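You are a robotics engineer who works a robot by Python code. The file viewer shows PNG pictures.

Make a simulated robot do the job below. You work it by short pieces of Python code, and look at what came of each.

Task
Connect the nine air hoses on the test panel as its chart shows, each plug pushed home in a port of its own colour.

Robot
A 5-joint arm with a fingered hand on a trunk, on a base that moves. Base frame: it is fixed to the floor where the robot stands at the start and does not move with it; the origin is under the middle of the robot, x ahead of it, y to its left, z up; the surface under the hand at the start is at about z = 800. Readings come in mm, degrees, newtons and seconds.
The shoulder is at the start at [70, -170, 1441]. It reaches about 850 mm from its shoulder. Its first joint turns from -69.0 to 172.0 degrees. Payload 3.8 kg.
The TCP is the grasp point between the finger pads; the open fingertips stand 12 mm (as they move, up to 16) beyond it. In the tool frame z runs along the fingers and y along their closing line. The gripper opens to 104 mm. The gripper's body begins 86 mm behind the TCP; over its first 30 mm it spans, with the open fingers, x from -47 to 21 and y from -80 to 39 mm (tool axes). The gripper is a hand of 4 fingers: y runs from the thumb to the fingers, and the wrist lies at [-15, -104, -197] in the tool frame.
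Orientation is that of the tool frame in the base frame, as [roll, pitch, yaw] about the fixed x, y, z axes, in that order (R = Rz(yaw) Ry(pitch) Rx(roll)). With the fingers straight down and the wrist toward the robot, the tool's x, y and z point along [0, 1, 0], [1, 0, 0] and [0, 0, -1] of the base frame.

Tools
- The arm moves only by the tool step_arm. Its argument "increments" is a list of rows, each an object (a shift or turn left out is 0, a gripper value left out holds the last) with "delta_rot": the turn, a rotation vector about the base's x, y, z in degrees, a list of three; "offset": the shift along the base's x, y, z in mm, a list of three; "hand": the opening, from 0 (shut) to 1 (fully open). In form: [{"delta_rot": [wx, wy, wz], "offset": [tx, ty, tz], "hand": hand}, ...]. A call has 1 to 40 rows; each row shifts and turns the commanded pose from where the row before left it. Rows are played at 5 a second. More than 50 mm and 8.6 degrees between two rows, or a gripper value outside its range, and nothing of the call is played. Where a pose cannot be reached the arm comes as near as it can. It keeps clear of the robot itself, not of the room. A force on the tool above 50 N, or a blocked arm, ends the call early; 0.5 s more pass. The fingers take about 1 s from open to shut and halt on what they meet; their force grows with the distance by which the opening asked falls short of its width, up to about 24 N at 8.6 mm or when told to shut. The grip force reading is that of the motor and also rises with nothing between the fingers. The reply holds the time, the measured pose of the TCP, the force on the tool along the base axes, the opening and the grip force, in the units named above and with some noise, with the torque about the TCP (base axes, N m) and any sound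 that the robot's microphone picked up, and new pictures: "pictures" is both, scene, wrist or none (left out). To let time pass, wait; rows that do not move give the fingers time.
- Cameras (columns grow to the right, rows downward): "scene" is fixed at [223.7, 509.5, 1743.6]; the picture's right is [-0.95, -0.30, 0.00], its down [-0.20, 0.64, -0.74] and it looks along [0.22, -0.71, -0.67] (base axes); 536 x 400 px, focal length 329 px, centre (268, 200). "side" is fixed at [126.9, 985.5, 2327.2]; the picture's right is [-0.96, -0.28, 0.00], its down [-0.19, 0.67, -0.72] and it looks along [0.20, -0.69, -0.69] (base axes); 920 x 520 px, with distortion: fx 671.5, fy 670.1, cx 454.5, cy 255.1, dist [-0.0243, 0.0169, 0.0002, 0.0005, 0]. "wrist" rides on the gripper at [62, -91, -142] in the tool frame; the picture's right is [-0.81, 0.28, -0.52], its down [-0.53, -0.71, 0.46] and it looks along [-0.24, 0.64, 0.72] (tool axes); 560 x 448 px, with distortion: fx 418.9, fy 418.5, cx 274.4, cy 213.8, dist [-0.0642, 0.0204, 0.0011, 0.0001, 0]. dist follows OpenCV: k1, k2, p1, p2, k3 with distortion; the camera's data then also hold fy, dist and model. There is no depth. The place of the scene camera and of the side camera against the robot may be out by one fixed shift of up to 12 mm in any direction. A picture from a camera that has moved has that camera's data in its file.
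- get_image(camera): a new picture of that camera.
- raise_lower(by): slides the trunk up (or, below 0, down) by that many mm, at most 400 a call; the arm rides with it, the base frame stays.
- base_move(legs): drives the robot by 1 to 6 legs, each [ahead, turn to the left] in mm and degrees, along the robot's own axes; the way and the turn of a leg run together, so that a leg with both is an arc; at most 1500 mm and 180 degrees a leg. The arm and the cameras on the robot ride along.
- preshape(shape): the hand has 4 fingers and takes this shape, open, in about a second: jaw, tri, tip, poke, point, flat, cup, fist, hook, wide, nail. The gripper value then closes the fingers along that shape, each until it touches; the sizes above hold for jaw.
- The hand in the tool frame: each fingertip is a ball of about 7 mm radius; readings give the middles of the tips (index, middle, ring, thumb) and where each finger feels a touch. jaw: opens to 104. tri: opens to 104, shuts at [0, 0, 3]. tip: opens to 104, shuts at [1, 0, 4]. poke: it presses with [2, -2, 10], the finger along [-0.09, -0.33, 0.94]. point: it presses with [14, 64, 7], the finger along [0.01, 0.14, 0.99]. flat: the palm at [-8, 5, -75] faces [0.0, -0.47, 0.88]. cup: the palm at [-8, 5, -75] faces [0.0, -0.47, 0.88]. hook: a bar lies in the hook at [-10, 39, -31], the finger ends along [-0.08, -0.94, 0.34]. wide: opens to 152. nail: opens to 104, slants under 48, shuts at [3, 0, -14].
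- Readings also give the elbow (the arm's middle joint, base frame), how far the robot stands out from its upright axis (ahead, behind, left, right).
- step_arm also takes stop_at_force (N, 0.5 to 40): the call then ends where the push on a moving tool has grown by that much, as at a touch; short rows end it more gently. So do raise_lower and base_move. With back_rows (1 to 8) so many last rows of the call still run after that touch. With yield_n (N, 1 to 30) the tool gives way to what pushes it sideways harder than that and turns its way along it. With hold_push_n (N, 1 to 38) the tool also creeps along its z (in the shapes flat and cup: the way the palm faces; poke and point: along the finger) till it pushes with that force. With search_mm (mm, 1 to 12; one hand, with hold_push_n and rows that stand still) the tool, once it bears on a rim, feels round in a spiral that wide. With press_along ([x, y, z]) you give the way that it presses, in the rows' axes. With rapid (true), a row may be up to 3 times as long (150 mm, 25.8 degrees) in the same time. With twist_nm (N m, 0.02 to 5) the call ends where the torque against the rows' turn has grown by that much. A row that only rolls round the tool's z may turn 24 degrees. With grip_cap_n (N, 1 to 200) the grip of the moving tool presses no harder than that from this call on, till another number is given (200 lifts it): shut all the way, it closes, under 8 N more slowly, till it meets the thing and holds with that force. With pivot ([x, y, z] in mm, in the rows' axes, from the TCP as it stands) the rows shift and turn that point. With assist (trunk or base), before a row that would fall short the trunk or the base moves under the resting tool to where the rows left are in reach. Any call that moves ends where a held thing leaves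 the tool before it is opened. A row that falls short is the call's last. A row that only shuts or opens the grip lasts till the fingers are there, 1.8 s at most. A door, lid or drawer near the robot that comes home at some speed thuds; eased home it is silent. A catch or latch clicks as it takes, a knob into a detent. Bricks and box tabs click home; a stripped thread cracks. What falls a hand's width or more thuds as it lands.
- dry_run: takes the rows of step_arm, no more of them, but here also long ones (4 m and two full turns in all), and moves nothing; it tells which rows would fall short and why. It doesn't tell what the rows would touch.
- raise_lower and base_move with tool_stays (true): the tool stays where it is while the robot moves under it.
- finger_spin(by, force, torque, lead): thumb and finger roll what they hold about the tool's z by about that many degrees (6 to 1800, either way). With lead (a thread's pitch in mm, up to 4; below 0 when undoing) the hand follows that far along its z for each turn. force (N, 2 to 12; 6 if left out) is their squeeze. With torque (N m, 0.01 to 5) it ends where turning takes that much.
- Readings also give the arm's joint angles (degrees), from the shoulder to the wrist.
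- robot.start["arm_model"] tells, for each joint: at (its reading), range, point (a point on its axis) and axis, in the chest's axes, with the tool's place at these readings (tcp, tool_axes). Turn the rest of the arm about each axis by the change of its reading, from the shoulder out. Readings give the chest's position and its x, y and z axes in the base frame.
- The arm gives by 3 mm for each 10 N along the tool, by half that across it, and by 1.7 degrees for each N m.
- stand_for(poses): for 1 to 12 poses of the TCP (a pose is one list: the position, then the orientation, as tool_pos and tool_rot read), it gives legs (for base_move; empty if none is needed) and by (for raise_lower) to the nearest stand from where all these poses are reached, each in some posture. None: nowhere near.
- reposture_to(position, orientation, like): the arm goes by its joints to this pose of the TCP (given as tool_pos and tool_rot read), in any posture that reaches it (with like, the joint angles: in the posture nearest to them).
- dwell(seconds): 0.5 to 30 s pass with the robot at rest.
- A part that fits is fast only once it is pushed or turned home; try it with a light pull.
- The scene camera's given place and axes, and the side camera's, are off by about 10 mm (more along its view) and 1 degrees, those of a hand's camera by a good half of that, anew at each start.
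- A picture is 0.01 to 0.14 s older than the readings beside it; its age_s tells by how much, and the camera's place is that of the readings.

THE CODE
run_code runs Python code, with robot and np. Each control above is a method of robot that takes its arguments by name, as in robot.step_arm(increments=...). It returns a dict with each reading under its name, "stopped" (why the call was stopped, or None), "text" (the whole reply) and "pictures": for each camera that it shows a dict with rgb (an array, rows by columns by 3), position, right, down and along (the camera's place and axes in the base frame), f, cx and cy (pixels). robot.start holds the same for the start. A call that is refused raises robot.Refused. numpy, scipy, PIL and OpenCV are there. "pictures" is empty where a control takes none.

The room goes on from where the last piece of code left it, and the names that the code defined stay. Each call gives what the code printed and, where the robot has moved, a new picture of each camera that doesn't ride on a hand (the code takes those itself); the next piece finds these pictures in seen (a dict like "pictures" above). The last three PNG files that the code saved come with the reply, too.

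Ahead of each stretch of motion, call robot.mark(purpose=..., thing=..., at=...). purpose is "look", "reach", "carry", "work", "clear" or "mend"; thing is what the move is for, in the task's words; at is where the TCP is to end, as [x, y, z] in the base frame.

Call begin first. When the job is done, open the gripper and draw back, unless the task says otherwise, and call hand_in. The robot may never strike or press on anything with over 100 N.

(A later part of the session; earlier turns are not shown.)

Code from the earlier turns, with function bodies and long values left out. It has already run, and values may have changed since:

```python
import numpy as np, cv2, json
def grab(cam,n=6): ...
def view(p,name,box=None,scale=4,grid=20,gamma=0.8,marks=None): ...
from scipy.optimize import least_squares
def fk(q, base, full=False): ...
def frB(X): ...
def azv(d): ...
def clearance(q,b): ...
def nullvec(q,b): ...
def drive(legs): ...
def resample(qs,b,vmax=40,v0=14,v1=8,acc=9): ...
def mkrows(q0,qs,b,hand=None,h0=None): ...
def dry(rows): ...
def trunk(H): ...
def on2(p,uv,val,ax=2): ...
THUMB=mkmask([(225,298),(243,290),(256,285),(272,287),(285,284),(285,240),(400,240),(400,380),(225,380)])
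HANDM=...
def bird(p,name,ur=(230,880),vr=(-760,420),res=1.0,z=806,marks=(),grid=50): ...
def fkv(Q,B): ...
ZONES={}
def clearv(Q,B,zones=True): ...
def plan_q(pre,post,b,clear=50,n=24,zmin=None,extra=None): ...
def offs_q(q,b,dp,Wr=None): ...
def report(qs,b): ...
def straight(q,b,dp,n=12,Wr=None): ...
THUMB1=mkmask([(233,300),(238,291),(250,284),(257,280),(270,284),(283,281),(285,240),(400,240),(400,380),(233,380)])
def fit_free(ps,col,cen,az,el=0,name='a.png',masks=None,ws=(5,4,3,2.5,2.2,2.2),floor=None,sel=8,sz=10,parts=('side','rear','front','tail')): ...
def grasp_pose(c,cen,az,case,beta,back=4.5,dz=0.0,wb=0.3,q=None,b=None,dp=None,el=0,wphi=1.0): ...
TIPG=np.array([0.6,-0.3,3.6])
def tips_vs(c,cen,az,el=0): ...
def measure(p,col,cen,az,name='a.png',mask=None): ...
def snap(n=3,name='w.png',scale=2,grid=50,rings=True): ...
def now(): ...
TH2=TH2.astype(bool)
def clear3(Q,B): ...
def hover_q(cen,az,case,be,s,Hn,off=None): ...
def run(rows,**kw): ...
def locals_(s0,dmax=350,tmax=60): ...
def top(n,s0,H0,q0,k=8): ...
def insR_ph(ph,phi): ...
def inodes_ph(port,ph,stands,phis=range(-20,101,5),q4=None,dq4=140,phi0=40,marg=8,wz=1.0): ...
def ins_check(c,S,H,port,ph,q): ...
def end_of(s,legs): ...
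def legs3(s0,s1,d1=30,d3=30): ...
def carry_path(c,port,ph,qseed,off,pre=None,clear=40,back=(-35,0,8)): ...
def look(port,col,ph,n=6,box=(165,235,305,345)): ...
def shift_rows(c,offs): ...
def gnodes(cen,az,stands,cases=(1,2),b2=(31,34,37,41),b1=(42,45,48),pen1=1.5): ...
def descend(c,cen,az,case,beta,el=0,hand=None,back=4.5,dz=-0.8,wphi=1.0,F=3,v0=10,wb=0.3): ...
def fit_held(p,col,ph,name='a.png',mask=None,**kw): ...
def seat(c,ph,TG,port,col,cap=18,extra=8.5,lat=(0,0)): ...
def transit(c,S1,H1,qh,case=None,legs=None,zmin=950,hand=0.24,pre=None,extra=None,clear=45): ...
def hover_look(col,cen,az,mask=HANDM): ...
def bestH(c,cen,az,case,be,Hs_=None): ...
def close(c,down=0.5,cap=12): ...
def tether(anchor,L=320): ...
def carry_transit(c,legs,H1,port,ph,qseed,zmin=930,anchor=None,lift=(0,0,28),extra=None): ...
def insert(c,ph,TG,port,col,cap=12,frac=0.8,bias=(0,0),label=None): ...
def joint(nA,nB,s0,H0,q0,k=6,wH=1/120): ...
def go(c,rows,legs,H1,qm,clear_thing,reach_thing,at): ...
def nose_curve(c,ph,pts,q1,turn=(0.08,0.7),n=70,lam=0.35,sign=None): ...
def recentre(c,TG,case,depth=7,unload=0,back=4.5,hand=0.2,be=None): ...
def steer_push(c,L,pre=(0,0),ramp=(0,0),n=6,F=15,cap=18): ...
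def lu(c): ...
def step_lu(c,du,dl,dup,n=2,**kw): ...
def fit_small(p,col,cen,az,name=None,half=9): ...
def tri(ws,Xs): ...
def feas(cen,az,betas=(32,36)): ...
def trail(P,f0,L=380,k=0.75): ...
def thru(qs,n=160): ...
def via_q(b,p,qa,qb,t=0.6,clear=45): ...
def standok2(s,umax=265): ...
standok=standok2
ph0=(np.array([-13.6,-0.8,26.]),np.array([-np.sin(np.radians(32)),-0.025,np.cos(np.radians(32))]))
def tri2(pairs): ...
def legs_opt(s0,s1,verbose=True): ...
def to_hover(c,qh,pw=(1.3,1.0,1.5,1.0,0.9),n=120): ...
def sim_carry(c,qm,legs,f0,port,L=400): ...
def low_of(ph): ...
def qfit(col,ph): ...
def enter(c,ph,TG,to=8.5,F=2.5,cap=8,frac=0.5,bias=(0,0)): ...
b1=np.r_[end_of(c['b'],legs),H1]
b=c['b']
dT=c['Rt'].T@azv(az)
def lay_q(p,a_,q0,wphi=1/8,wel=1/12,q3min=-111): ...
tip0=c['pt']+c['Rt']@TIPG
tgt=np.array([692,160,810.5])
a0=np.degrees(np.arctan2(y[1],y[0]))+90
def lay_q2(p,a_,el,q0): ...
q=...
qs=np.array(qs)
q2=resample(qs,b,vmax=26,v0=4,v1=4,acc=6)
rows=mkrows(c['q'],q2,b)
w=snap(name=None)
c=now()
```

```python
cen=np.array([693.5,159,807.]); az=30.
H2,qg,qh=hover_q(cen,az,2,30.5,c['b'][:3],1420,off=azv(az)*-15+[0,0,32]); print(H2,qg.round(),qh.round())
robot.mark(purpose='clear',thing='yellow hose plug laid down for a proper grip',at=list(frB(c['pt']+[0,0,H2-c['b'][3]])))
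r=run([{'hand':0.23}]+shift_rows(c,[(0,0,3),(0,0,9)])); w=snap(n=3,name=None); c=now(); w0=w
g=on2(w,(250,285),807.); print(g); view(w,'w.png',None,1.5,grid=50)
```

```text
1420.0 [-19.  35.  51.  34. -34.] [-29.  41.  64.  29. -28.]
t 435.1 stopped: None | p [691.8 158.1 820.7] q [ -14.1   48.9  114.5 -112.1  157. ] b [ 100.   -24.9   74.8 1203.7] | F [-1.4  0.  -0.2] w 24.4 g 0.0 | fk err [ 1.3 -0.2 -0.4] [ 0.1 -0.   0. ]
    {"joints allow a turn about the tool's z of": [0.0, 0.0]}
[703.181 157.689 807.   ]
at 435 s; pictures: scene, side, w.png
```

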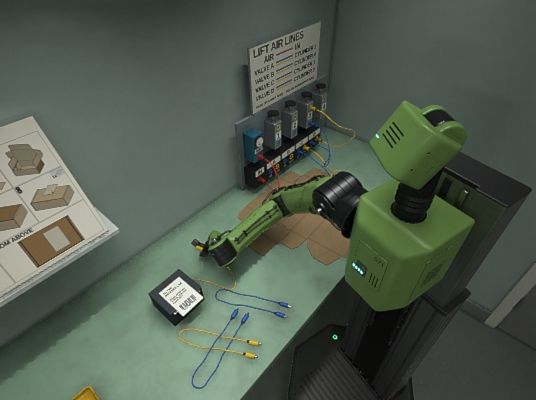

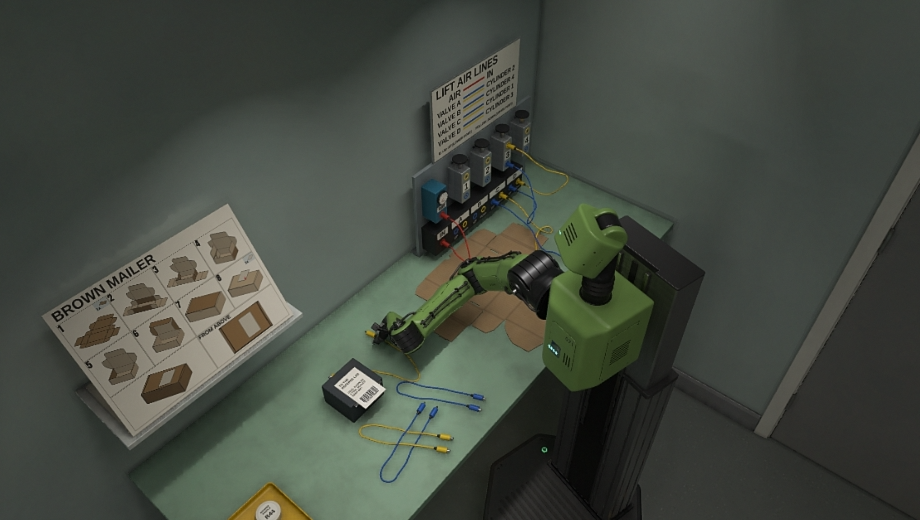

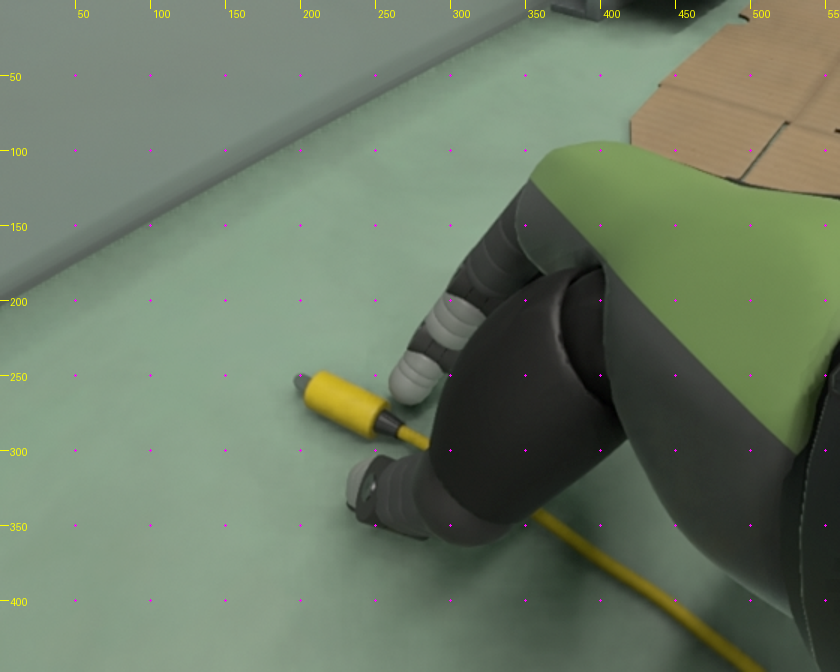

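```python
g=on2(w,(231,269),807.); print(g); cen,az=measure(w,'y',g,25.,mask=THUMB1 if False else None); print(cen,az)
H2,qg,qh=hover_q(cen,az,2,30.5,c['b'][:3],1420,off=azv(az)*-15+[0,0,32]); b1=np.r_[c['b'][:3],H2]; print(H2,qg.round(),qh.round(),nullvec(qg,b1).round(2),clearance(qg,b1))
for H in (H2-15,H2,H2+15):
    print(H,grasp_pose(c,cen,az,2,30.5,b=np.r_[c['b'][:3],H],q=qg))
```

```text
[717.237 157.4   807.   ]
bench fit [717.2 157.4  12.1  -0.1] n 94 rms 0.44 {'front': 0.37, 'tside': -0.01, 'junc': -0.77, 'tend': -1.46, 'tbase': -0.65, 'side': -0.08, 'rear': 0.25}
[717.19  157.401 807.   ] 12.119899227487368
Traceback (most recent call last):
  File "code287", line 2, in <module>
    H2,qg,qh=hover_q(cen,az,2,30.5,c['b'][:3],1420,off=azv(az)*-15+[0,0,32]); b1=np.r_[c['b'][:3],H2]; print(H2,qg.round(),qh.round(),nullvec(qg,b1).round(2),clearance(qg,b1))
             ~~~~~~~^^^^^^^^^^^^^^^^^^^^^^^^^^^^^^^^^^^^^^^^^^^^^^^^^^^^^^^^
  File "code118", line 7, in hover_q
    R=toolR(azv(az),be,case); p=np.array(cen)-4.5*azv(az)+[0,0,1.5]-R@TIPG; H,qg,_=solveH(p,R,np.array(s,float),Hn)[0]; b1=np.r_[s[:3],H]
                                                                                   ~~~~~~~~~~~~~~~~~~~~~~~~~~~~~~~~^^^
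IndexError: list index out of range
at 435 s; pictures: a.png
```

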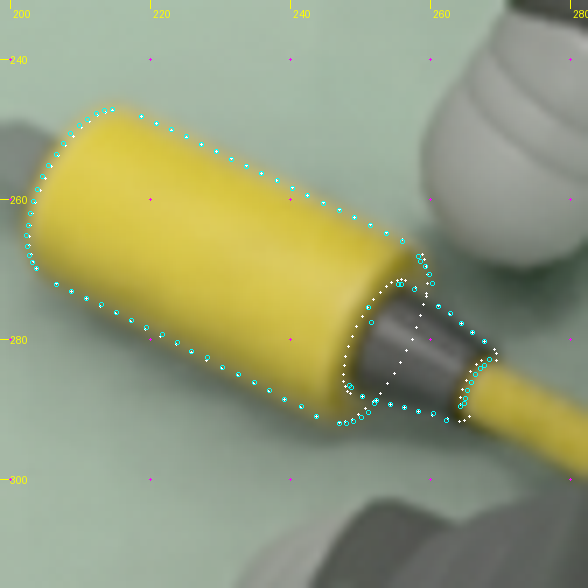

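```python
L_=locals_(c['b'],200,35); nG=gnodes(cen,az,L_,cases=(2,),b2=(30,31,32)); js=top(nG,c['b'],1420,np.array([-19,35,51,34,-34.]),k=8)
```

```text
11 1.77 case 2 [ 91. -48.  65.] 1428.0 [ -4.  26.  52.  16. -41.] x 31 cs 0.49 cl 15.0 195.0 null [ 0.08  0.03 -0.04 -0.11  0.57  0.82] legs [-21.  -8.  -4.  -2.]
6 1.77 case 2 [ 83. -72.  65.] 1412.0 [ -2.  26.  54.  12. -42.] x 30 cs 0.42 cl 15.0 194.0 null [ 0.08  0.03 -0.03 -0.13  0.57  0.81] legs [-42.  -8.  -8.  -2.]
7 1.83 case 2 [119.  21.  60.] 1428.0 [-12.  26.  59.  18. -43.] x 30 cs 0.44 cl 14.0 194.0 null [ 0.07  0.03 -0.05 -0.09  0.54  0.84] legs [ 50. -15.  -0.   0.]
4 1.84 case 2 [110.  -2.  60.] 1404.0 [-12.  27.  66.  11. -42.] x 30 cs 0.42 cl 15.0 194.0 null [ 0.07  0.03 -0.04 -0.14  0.56  0.81] legs [ 25. -15.  -0.   0.]
19 1.85 case 2 [100. -25.  65.] 1444.0 [ -5.  26.  49.  19. -40.] x 32 cs 0.58 cl 15.0 195.0 null [ 0.08  0.03 -0.05 -0.09  0.56  0.82] legs [-0. -8. -0. -2.]
10 1.93 case 2 [129.  44.  60.] 1452.0 [-11.  25.  51.  25. -44.] x 30 cs 0.48 cl 14.0 194.0 null [ 0.07  0.02 -0.06 -0.03  0.5   0.87] legs [42. -8. 33. -7.]
1 2.03 case 2 [ 74. -95.  65.] 1356.0 [ -5.  30.  69.  -1. -38.] x 30 cs 0.39 cl 15.0 194.0 null [ 0.07  0.03 -0.01 -0.24  0.62  0.75] legs [-63.  -8. -12.  -2.]
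5 2.04 case 2 [100. -25.  60.] 1356.0 [-13.  30.  78.   0. -38.] x 30 cs 0.42 cl 15.0 194.0 null [ 0.07  0.05 -0.03 -0.23  0.61  0.76] legs [-0. -8. -0. -7.]
at 435 s; pictures: none, as the robot has not moved
```

```python
legs=[(-25,-10)]; s1=end_of(c['b'],legs); off=azv(az)*-15+[0,0,32]
H2,qg,qh=hover_q(cen,az,2,30.5,s1,1420,off=off); print(s1,H2,qg.round(),qh.round()); w0=w
robot.mark(purpose='reach',thing='yellow hose plug for valve B DOWN',at=list(frB(cen)))
trunk(H2); drive(legs); w=snap(name=None); c=now(); view(w,'w.png',None,1.5,grid=50); print(bestH(c,cen,az,2,30.5))
qg,info=grasp_pose(c,cen,az,2,30.5,dz=1.5,q=qg,wb=0.3); qh=offs_q(qg,c['b'],off); qh2=offs_q(qh,c['b'],[-10,-5,30]); print(info,qh.round())
qs=resample(plan_q([c['q']],[qh2,qh],c['b'],clear=50),c['b'],vmax=45); report(qs,c['b']); rows=mkrows(c['q'],qs,c['b'],0.22); print(dry(rows))
```

```text
[ 91.376 -48.307  64.752] 1438.0 [ -1.  25.  44.  20. -43.] [-10.  28.  62.  10. -39.]
t 438.4 stopped: None | p [ 690.8  159.2 1054. ] q [ -14.1   49.2  114.8 -112.6  157.1] b [ 100.7  -25.5   74.8 1433.7] | F [-0.   0.9 -0.7] w 24.5 g 0.2 | fk err [-1.   2.2 -0.1] [-0.1  0.1 -0.1]
t 439.7 stopped: None | p [ 705.5   32.1 1054.1] q [ -14.2   49.2  115.  -112.7  157.1] b [  91.6  -45.2   64.8 1434. ] | F [-0.1  0.2 -1.1] w 24.5 g 0.0 | fk err [ 1.  -0.1 -0.4] [ 0.  0. -0.]
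rings ['1b', '2b'] [-0.21 -0.08 -0.18  0.09  0.03 -0.04] max res 0.2
(np.float64(0.1), np.float64(1440.0), {'e': 0.0, 'beta': 30.5, 'phi': 0.0, 'yaw': -0.0}, array([ -1.,  25.,  43.,  21., -43.]))
{'e': 0.0, 'beta': 31.1, 'phi': 0.0, 'yaw': -0.1} [-11.  29.  65.   9. -37.]
rows 29 env [137 136 135 134 133 129 124 118 114 112 111 112 113 111 102  94  86  79  71  65  58  53  47  43  38  34  31  27  23] self 173.0
  path [[705, 34, 1051], [710, 53, 1017], [714, 78, 979], [714, 99, 943], [712, 116, 910], [709, 130, 881], [701, 145, 859], [695, 153, 843]] [695. 153. 843.]
every row is in reach
at 440 s; pictures: scene, side, w.png
```

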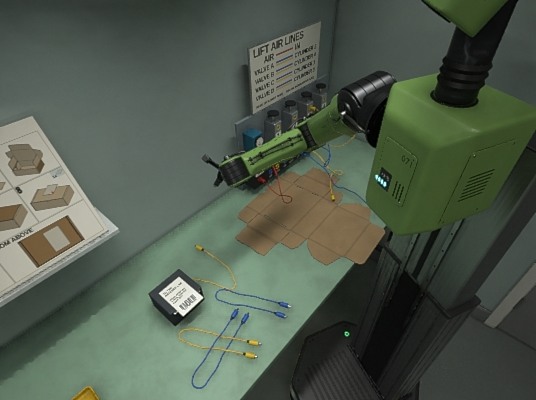

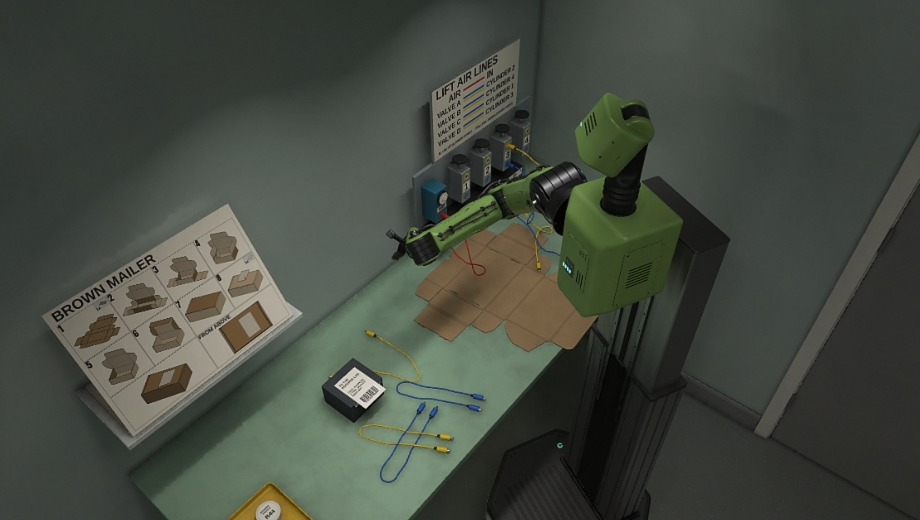

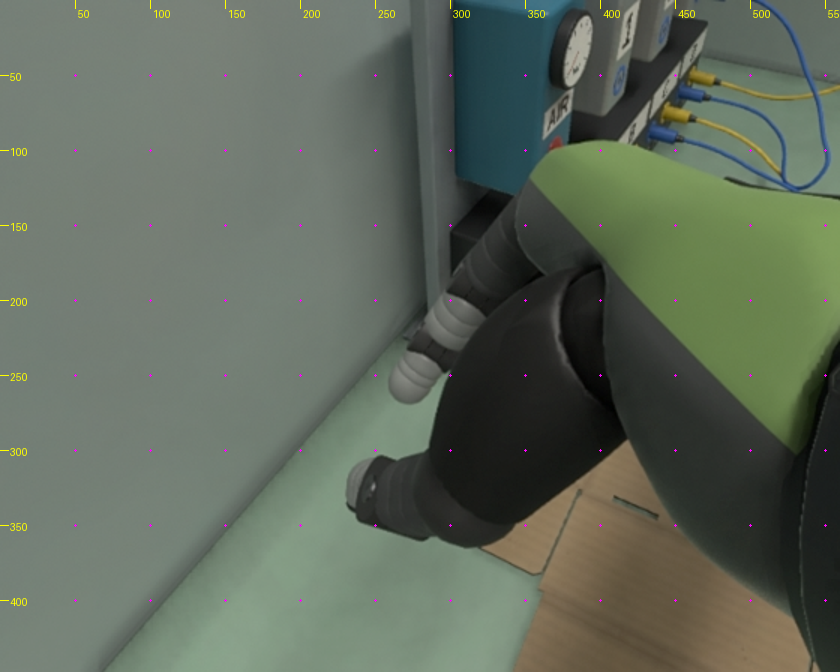

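```python
r=run(rows); w=snap(name=None); c=now()
cc,aa,ee=fit_free([w0,w],'y',cen,az,masks=[None,HANDM],ws=(5,4,3,2.5,2.2,2.2),floor=800.,sel=2); view(w,'w.png',None,1.5,grid=50)
```

```text
t 445.9 stopped: None | p [694.3 151.1 843.6] q [-11.2  29.   65.    8.4 -37. ] b [  91.1  -48.1   64.8 1433.7] | F [0.1 0.8 0.2] w 24.5 g 0.1 | fk err [ 0.  -0.2 -0.8] [-0.   0.1 -0. ]
    {"joints allow a turn about the tool's z of": [0.0, 0.0]}
free fit [717.3 157.5 807.3  12.2  -0.7  -0.2] n [94, 88] rms 0.69
at 446 s; pictures: scene, side, a.png, w.png
```

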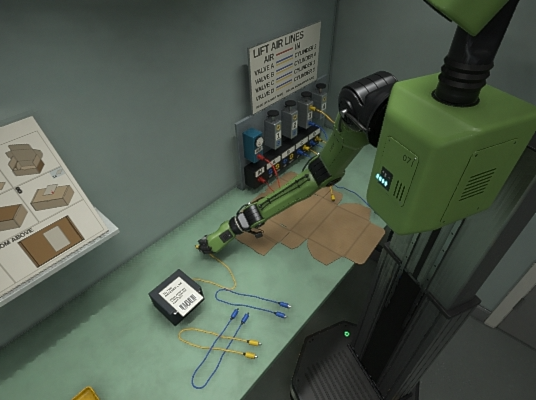

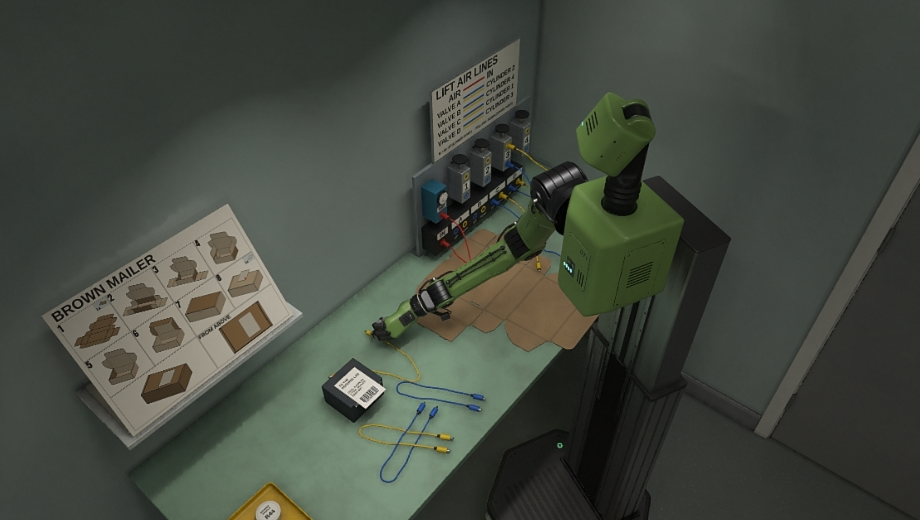

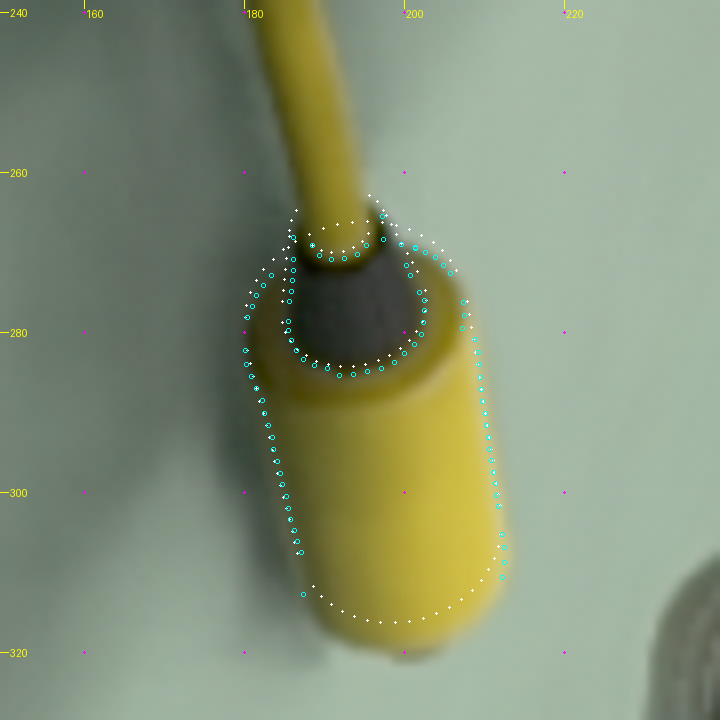

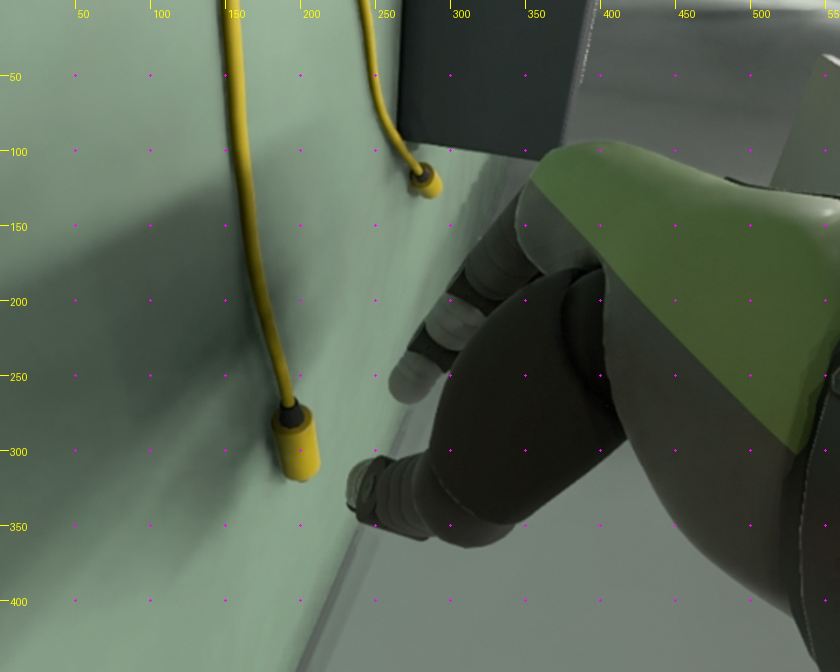

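```python
sd=grab('side',4); print(fit_small(sd,'y',cen,az))
for a_ in (4,8):
    cc,aa,ee=fit_free([w],'y',cen+[0.5,-0.8,0],a_,masks=[HANDM],ws=(3,2.5,2.2,2.2),floor=800.,sel=0.7)
```

```text
small fit [726.1 160.2  17. ] 16.475
(array([726.084, 160.226, 807.   ]), np.float64(16.994660351750046))
free fit [719.9 158.  807.2   8.1   0.9  -0.2] n [103] rms 0.46
free fit [719.9 158.  807.2   8.1   0.9  -0.2] n [103] rms 0.46
at 446 s; pictures: a.png
```

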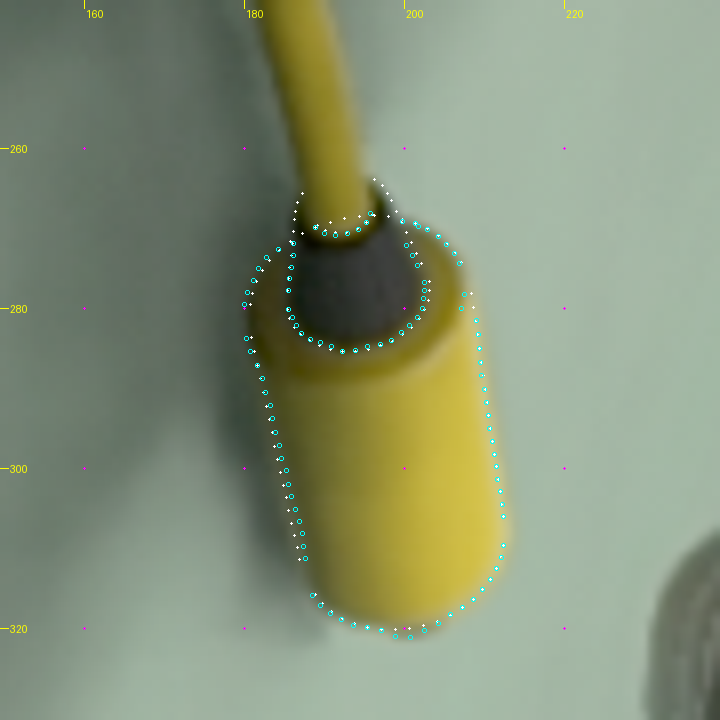

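```python
cen=np.array([719.6,157.8,807.]); az=8.5
for a_ in (8.5,10,11.5): print(a_,grasp_pose(c,cen,a_,2,30.3,dz=-1.5))
azg=9.5
c,w=descend(c,cen,azg,2,30.3,hand=0.225,back=4.3,dz=-1.5,F=3.5); tips_vs(c,cen,az)
cc,aa,ee=fit_free([w],'y',cen,az,masks=[THUMB if False else None],ws=(4,3,2.5,2.2),floor=800.,sel=0.7,parts=('side','rear','tail'))
```

```text
8.5 (array([ -2.039,  25.704,  49.027,  13.191, -38.469]), {'e': 0.0, 'beta': 34.5, 'phi': 0.0, 'yaw': -0.8})
10 (array([ -1.709,  25.525,  47.305,  15.974, -40.241]), {'e': 0.0, 'beta': 32.8, 'phi': 0.0, 'yaw': -0.5})
11.5 (array([ -1.254,  25.316,  45.337,  18.925, -42.05 ]), {'e': 0.0, 'beta': 31.1, 'phi': 0.0, 'yaw': -0.2})
{'e': 0.0, 'beta': 33.3, 'phi': 0.0, 'yaw': -0.6} [10.0, 201.0, 119.0, 159.0]
t 448.4 stopped: None | p [712.7 157.  809.4] q [ -1.8  25.6  48.   15.  -39.9] b [  90.9  -48.3   64.8 1433.7] | F [0.2 0.4 2.5] w 22.9 g 0.0 | fk err [ 0.2 -0.5 -0.2] [-0.1 -0.   0. ]
    {'touch': [[2.7, 20.7, 12.9], None, None, [3.0, -23.7, 11.8]], "joints allow a turn about the tool's z of": [0.0, 0.0]}
tips against plug: along -4.2 side 0.5 up -0.4
free fit [720.4 159.9 807.   11.7   0.   -0.1] n [82] rms 0.4
at 448 s; pictures: scene, side, a.png
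```

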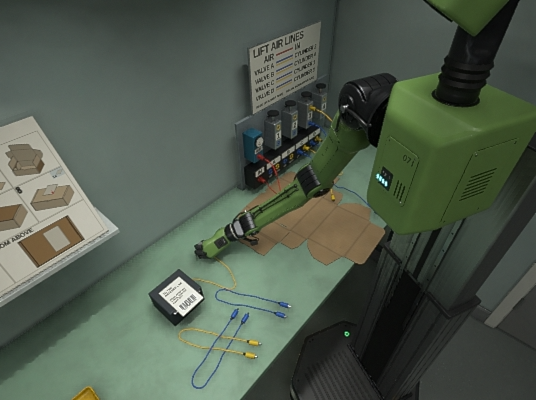

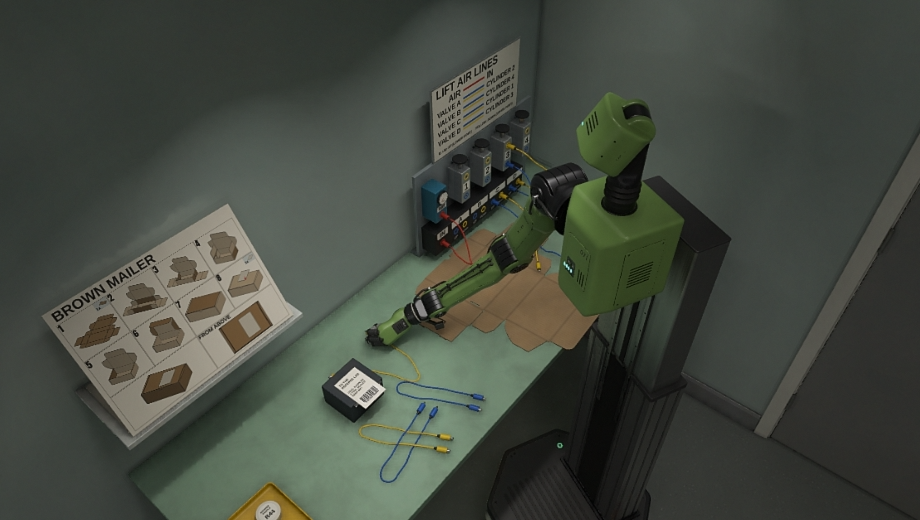

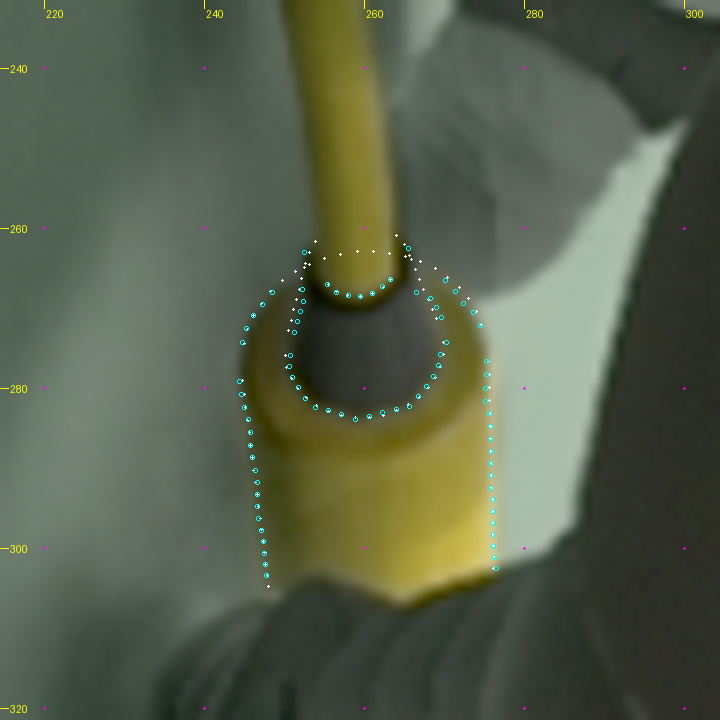

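```python
def close_at(c,cen,az,beta,dz,back=4.3,cap=12):
    qg,info=grasp_pose(c,cen,az,2,beta,back=back,dz=dz); print(info); rows=mkrows(c['q'],[qg],c['b'])
    r=run(rows+[{'hand':0.0},{},{},{}],grip_cap_n=cap); print('   tips',r['fingertips'][0],r['fingertips'][3]); w=snap(name=None); return now(),w
cen=np.array([720.2,159.0,807.]); az=12.0
c,w=close_at(c,cen,az,30.3,dz=-0.9)
ph=fit_held(w,'y',ph0,mask=TH2,name='a.png',ygrip=0); ph=fit_held(w,'y',ph,mask=TH2,name='a.png',ygrip=0)
```

```text
{'e': 0.0, 'beta': 30.4, 'phi': 0.0, 'yaw': -0.0}
t 449.8 stopped: None | p [715.6 158.5 811.3] q [ -0.5  25.2  43.8  20.6 -42.7] b [  89.9  -47.7   64.8 1433.8] | F [0.  1.4 5.5] w 5.2 g 11.6 | fk err [ 2.7 -0.5  1.7] [ 0.  -0.1 -0. ]
    {'mean force': [-0.11, 1.25, 4.65], 'touch': [[2.7, 10.5, 7.8], None, None, [0.4, -5.1, 3.0]], "joints allow a turn about the tool's z of": [0.0, 0.0]}
   tips [0.5, 12.8, 4.4] [-0.4, -10.2, 3.5]
held n 66 rms 0.61 dr -0.3 | ahead -0.7 low -1.4 y 0.0 beta -29.9 yaw -2.0 nose [-11.2  -0.7  21.7]
held n 66 rms 0.61 dr -0.3 | ahead -0.7 low -1.4 y 0.0 beta -29.9 yaw -2.0 nose [-11.2  -0.7  21.6]
at 450 s; pictures: scene, side, a.png
```

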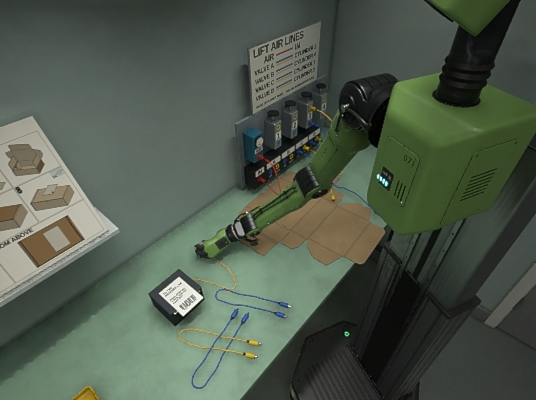

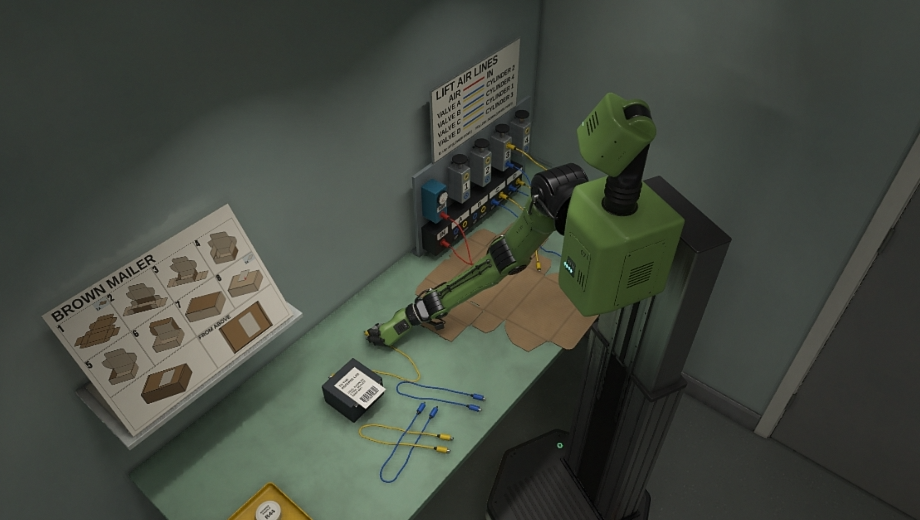

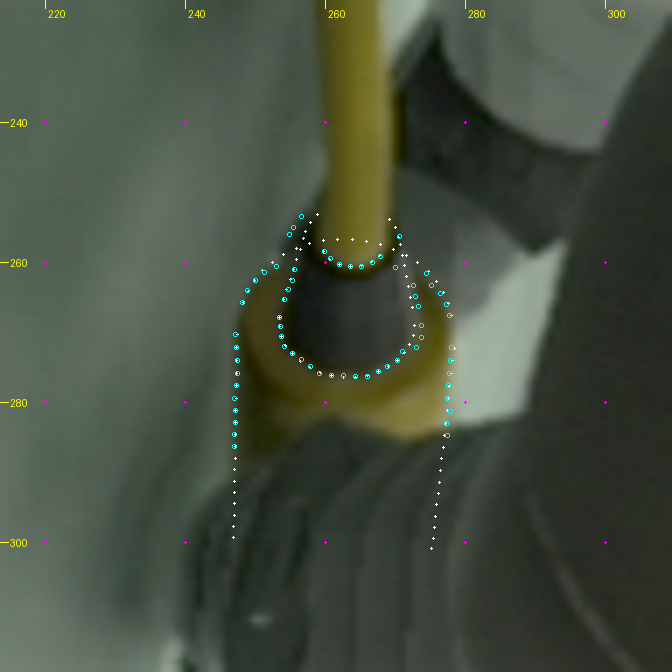

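```python
phY=(ph0[0]+[1.0,0,-2.5],ph0[1]); b=c['b']
def trail(P,f0,L=410,k=0.70):
    f=np.array(f0[:2],float); out=[f.copy()]; az_=0
    P=np.array(P,float); s=np.r_[0,np.cumsum(np.linalg.norm(np.diff(P,axis=0),axis=1)+1e-9)]; ss=np.arange(0,s[-1],4.); P=np.c_[[np.interp(ss,s,P[:,j]) for j in range(3)]].T
    for p in P:
        h=p[2]-807; Le=max(20,min(L-k*h*min(1,h/300)**0.7 if h>0 else L,np.sqrt(max(1,L*L-h*h)))); d=f-p[:2]; n=np.linalg.norm(d)
        if n>Le: f=p[:2]+d/n*Le; az_=np.degrees(np.arctan2(d[1],d[0]))
        out.append(f.copy())
    return np.array(out),az_
def gaps(T): return {k:int(np.linalg.norm(T-np.array(v),axis=1).min()) for k,v in dict(printer=(657,280),red=(612,-235),Y1=(500,-389),B1=(316,-429)).items()}
for qm in ([-57,66,134,-108,-30],[-58,73,135,-108,-30]):
  qm=np.array(qm,float); pre=straight(c['q'],b,(-3,-6,20),n=5); path=np.r_[pre,plan_q([pre[-1],2*pre[-1]-pre[0]],[qm],b,clear=60)]; P0=fkv(path[::4],b)[0]
  for legs in ([(-278,-40),(130,0)],[(-320,-40),(150,0)],[(-330,-45),(150,5)]):
    Bs,P,_,_=sim_carry(c,qm,legs,[690,325],'By'); T,a_=trail(np.r_[P0,P],[690,325])
    print(qm[1],legs,Bs[-1].round(),'hand',P[0].round(),P[-1].round(),'min u',P[:,0].min().round(),'free',T[-1].round(),round(a_),gaps(T),standok(Bs[:,:3]).all(),clearv(np.tile(qm,(len(Bs),1)),Bs)[0].min().round())
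print(P0[::4].round().tolist())
```

```text
66.0 [(-278, -40), (130, 0)] [  15. -185.   25. 1434.] hand [ 608. -162. 1087.] [ 338. -606. 1087.] min u 220.0 free [ 376. -500.] 46 {'printer': 29, 'red': 47, 'Y1': 25, 'B1': 92} True 101.0
66.0 [(-320, -40), (150, 0)] [   4. -206.   25. 1434.] hand [ 608. -162. 1087.] [ 327. -626. 1087.] min u 191.0 free [ 351. -531.] 45 {'printer': 29, 'red': 48, 'Y1': 24, 'B1': 95} True 100.0
66.0 [(-330, -45), (150, 5)] [  -9. -207.   25. 1434.] hand [ 608. -162. 1087.] [ 314. -628. 1087.] min u 137.0 free [ 308. -565.] 41 {'printer': 29, 'red': 48, 'Y1': 25, 'B1': 93} True 91.0
73.0 [(-278, -40), (130, 0)] [  15. -185.   25. 1434.] hand [ 631. -137. 1110.] [ 372. -602. 1110.] min u 254.0 free [ 392. -512.] 46 {'printer': 31, 'red': 30, 'Y1': 6, 'B1': 112} True 109.0
73.0 [(-320, -40), (150, 0)] [   4. -206.   25. 1434.] hand [ 631. -137. 1110.] [ 361. -622. 1110.] min u 225.0 free [ 365. -545.] 45 {'printer': 31, 'red': 30, 'Y1': 5, 'B1': 115} True 100.0
73.0 [(-330, -45), (150, 5)] [  -9. -207.   25. 1434.] hand [ 631. -137. 1110.] [ 348. -624. 1110.] min u 171.0 free [ 322. -580.] 41 {'printer': 31, 'red': 30, 'Y1': 5, 'B1': 113} True 88.0
[[713.0, 159.0, 810.0], [710.0, 147.0, 836.0], [714.0, 125.0, 850.0], [716.0, 95.0, 870.0], [712.0, 63.0, 895.0], [702.0, 31.0, 924.0], [690.0, -1.0, 954.0], [678.0, -33.0, 986.0], [667.0, -64.0, 1019.0], [655.0, -96.0, 1054.0], [638.0, -127.0, 1095.0]]
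at 450 s; pictures: none, as the robot has not moved
```

```python
import inspect
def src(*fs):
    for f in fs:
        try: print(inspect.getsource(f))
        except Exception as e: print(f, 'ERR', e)
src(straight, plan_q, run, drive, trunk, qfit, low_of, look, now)
```

```text
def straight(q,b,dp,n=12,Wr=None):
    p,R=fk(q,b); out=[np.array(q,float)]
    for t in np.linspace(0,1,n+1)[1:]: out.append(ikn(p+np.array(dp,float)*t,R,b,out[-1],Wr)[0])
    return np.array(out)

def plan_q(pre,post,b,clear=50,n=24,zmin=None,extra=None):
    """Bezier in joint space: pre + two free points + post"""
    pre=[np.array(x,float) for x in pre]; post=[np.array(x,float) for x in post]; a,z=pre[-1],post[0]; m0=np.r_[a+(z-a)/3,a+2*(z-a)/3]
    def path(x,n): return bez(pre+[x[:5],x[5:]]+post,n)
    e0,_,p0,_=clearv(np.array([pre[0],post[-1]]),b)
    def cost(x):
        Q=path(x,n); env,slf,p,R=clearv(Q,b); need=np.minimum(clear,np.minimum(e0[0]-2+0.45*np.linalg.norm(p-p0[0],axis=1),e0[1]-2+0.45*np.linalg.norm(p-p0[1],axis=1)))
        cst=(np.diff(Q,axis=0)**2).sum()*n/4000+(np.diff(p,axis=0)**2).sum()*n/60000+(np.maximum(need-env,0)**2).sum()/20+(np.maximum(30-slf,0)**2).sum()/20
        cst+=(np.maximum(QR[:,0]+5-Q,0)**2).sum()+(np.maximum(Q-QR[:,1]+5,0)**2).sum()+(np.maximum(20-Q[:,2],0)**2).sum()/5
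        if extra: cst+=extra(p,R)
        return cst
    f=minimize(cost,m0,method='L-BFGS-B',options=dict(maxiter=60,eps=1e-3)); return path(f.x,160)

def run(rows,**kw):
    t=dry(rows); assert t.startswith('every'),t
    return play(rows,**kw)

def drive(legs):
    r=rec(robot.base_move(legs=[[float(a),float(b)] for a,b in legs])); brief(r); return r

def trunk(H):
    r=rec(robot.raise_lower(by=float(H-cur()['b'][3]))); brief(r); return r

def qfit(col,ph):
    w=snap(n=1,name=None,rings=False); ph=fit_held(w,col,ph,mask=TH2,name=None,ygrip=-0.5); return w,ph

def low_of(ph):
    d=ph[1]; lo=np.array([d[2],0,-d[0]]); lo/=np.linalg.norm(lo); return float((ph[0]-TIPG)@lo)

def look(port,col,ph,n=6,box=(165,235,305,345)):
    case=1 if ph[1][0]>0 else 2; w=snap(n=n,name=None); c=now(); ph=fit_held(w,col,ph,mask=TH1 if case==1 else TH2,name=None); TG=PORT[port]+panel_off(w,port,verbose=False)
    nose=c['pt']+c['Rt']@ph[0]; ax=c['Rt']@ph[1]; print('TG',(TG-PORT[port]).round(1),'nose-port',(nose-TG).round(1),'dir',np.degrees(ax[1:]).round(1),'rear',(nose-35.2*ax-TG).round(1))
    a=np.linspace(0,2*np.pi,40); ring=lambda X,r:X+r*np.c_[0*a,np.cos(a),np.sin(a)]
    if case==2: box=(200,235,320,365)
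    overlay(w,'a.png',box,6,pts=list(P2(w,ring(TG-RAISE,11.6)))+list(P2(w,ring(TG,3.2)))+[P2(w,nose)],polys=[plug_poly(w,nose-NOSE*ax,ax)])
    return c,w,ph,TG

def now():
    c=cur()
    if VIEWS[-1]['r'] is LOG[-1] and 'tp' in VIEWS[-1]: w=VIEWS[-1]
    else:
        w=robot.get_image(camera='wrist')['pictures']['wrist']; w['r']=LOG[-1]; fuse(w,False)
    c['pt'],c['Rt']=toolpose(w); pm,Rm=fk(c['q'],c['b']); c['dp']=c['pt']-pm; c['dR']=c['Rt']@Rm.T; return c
at 450 s; pictures: none, as the robot has not moved
```

```python
c=now(); print(c['b'],c['q'].round(1),c['pt'].round(1)); print(phY,low_of(phY))
pre=straight(c['q'],c['b'],(-3,-6,20)); qm=np.array([-57,66,134,-108,-30.])
path=np.r_[pre,plan_q([pre[-1],2*pre[-1]-pre[0]],[qm],c['b'],clear=45)]
qs=resample(path,c['b'],vmax=40,v0=6,acc=8); report(qs,c['b']); rows=mkrows(c['q'],qs,c['b']); print(dry(rows)[:200])
legs=[(-320,-40),(150,0)]; S=end_of(c['b'],legs); print(S)
for H in(1375,1385,1395,1405): ins_check(c,S,H,'By',phY,[16,30,50,-30,-120])
print(ZONES)
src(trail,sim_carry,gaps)
```

```text
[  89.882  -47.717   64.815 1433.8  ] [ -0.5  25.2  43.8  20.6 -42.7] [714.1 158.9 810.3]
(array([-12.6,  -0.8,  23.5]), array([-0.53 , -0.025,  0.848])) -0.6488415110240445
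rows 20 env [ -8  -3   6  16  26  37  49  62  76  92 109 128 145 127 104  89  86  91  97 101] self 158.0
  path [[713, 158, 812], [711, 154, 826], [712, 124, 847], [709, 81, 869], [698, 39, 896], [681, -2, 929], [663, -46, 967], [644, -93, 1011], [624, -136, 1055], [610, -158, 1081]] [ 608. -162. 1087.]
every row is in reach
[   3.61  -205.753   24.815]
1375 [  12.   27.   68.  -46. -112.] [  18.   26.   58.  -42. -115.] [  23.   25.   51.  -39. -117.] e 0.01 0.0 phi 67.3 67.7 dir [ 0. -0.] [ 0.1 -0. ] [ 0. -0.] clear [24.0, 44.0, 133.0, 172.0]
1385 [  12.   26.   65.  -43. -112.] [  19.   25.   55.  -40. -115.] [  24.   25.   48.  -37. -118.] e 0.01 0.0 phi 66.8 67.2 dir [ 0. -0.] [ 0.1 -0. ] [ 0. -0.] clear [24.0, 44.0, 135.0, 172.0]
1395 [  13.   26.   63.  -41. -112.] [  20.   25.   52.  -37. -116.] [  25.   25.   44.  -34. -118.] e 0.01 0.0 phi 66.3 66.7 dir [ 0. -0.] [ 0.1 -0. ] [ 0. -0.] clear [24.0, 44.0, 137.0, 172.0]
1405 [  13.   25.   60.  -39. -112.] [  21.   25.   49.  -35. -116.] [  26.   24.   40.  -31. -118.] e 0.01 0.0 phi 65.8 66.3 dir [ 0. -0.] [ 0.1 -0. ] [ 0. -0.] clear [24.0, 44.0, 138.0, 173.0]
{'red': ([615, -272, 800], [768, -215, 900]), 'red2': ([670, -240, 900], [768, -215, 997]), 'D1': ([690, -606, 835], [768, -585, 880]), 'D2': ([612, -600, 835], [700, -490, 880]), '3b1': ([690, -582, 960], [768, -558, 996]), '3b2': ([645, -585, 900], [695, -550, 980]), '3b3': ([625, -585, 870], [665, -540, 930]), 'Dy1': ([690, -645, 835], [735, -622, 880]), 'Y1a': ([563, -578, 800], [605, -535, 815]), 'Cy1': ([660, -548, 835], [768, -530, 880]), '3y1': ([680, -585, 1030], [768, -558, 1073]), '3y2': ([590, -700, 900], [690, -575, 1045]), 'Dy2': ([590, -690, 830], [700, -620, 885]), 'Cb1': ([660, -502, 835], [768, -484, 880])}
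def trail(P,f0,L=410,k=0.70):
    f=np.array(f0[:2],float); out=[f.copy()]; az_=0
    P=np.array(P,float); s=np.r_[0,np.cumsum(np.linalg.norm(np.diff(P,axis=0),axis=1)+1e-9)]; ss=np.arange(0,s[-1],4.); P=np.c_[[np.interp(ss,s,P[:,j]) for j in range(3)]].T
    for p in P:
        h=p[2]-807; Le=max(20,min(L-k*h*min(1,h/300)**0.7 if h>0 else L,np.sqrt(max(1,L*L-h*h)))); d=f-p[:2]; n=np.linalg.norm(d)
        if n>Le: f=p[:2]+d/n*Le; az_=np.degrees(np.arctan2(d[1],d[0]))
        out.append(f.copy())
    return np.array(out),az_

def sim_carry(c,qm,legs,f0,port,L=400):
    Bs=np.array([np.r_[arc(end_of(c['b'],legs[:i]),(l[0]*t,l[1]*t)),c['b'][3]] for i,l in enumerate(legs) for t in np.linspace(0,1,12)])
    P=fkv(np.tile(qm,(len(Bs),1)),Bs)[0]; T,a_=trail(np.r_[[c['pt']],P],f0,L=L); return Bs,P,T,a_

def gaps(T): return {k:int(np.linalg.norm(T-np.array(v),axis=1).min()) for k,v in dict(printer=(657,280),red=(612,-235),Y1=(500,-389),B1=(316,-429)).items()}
at 450 s; pictures: scene, side
```

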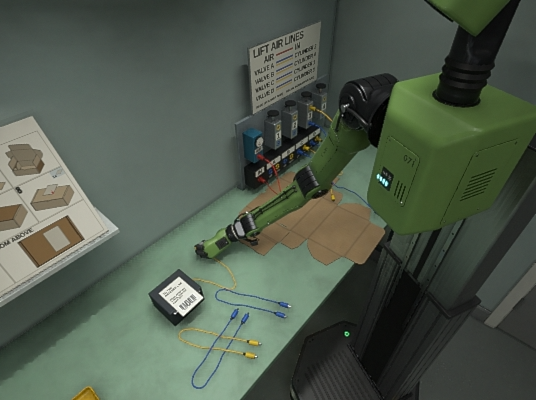

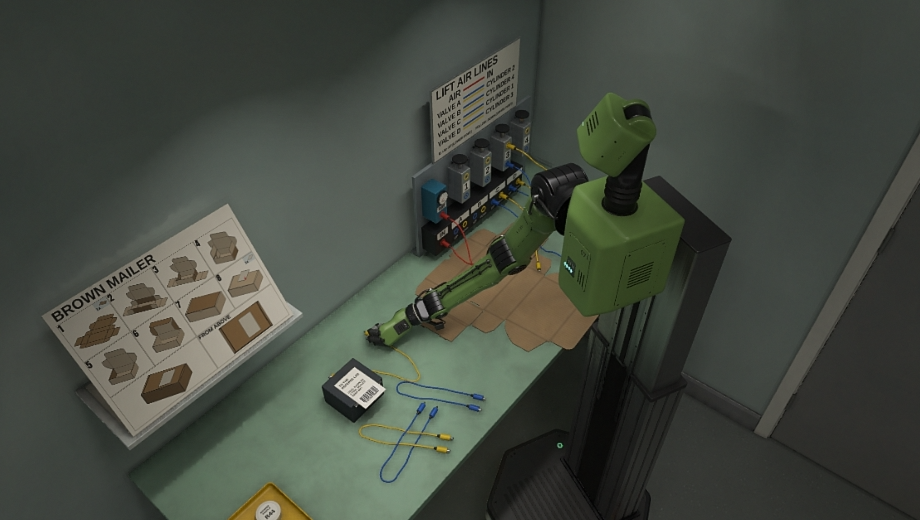

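```python
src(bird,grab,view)
sd=robot.get_image(camera='side')['pictures']['side']
from PIL import Image
Image.fromarray(sd['rgb']).crop((300,300,520,500)).resize((1100,1000),Image.BICUBIC).save('a.png')
```

```text
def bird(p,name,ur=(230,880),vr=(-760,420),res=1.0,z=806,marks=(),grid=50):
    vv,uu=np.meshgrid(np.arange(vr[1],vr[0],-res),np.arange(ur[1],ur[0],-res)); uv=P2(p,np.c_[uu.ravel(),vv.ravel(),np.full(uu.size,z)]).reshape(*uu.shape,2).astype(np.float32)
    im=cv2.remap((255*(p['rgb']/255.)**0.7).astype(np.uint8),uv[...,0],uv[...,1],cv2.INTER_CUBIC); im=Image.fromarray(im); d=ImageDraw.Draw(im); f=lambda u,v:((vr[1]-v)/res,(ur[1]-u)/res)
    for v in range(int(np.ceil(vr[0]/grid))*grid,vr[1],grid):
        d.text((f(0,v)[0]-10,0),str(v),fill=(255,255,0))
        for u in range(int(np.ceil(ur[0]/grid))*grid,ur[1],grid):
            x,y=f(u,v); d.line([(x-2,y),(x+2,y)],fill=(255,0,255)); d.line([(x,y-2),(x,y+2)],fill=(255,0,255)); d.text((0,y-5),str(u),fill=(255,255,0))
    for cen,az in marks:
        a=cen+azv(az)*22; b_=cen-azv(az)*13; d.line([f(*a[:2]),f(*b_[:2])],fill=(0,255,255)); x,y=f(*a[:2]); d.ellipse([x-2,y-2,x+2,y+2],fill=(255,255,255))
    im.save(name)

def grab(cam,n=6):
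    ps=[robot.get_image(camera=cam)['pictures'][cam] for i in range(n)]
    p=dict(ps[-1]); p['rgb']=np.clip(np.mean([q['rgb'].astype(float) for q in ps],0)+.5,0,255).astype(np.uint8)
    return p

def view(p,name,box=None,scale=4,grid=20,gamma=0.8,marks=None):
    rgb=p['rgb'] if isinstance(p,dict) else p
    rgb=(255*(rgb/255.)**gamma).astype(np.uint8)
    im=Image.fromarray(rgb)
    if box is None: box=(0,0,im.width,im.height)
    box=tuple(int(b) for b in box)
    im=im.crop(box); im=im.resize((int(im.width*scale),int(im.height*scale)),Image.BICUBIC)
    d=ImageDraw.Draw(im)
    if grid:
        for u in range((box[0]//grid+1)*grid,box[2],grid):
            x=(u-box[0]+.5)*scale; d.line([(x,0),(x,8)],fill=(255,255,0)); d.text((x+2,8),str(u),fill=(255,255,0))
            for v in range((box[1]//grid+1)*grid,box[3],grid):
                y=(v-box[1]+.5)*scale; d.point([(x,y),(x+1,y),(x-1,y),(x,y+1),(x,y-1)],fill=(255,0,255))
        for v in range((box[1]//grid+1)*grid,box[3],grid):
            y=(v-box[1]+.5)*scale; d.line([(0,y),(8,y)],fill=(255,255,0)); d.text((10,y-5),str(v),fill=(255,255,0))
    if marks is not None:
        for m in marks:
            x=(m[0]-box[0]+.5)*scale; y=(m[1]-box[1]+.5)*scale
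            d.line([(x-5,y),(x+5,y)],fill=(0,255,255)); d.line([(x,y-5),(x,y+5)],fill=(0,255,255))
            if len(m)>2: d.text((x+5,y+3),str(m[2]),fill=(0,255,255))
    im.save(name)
at 450 s; pictures: a.png
```

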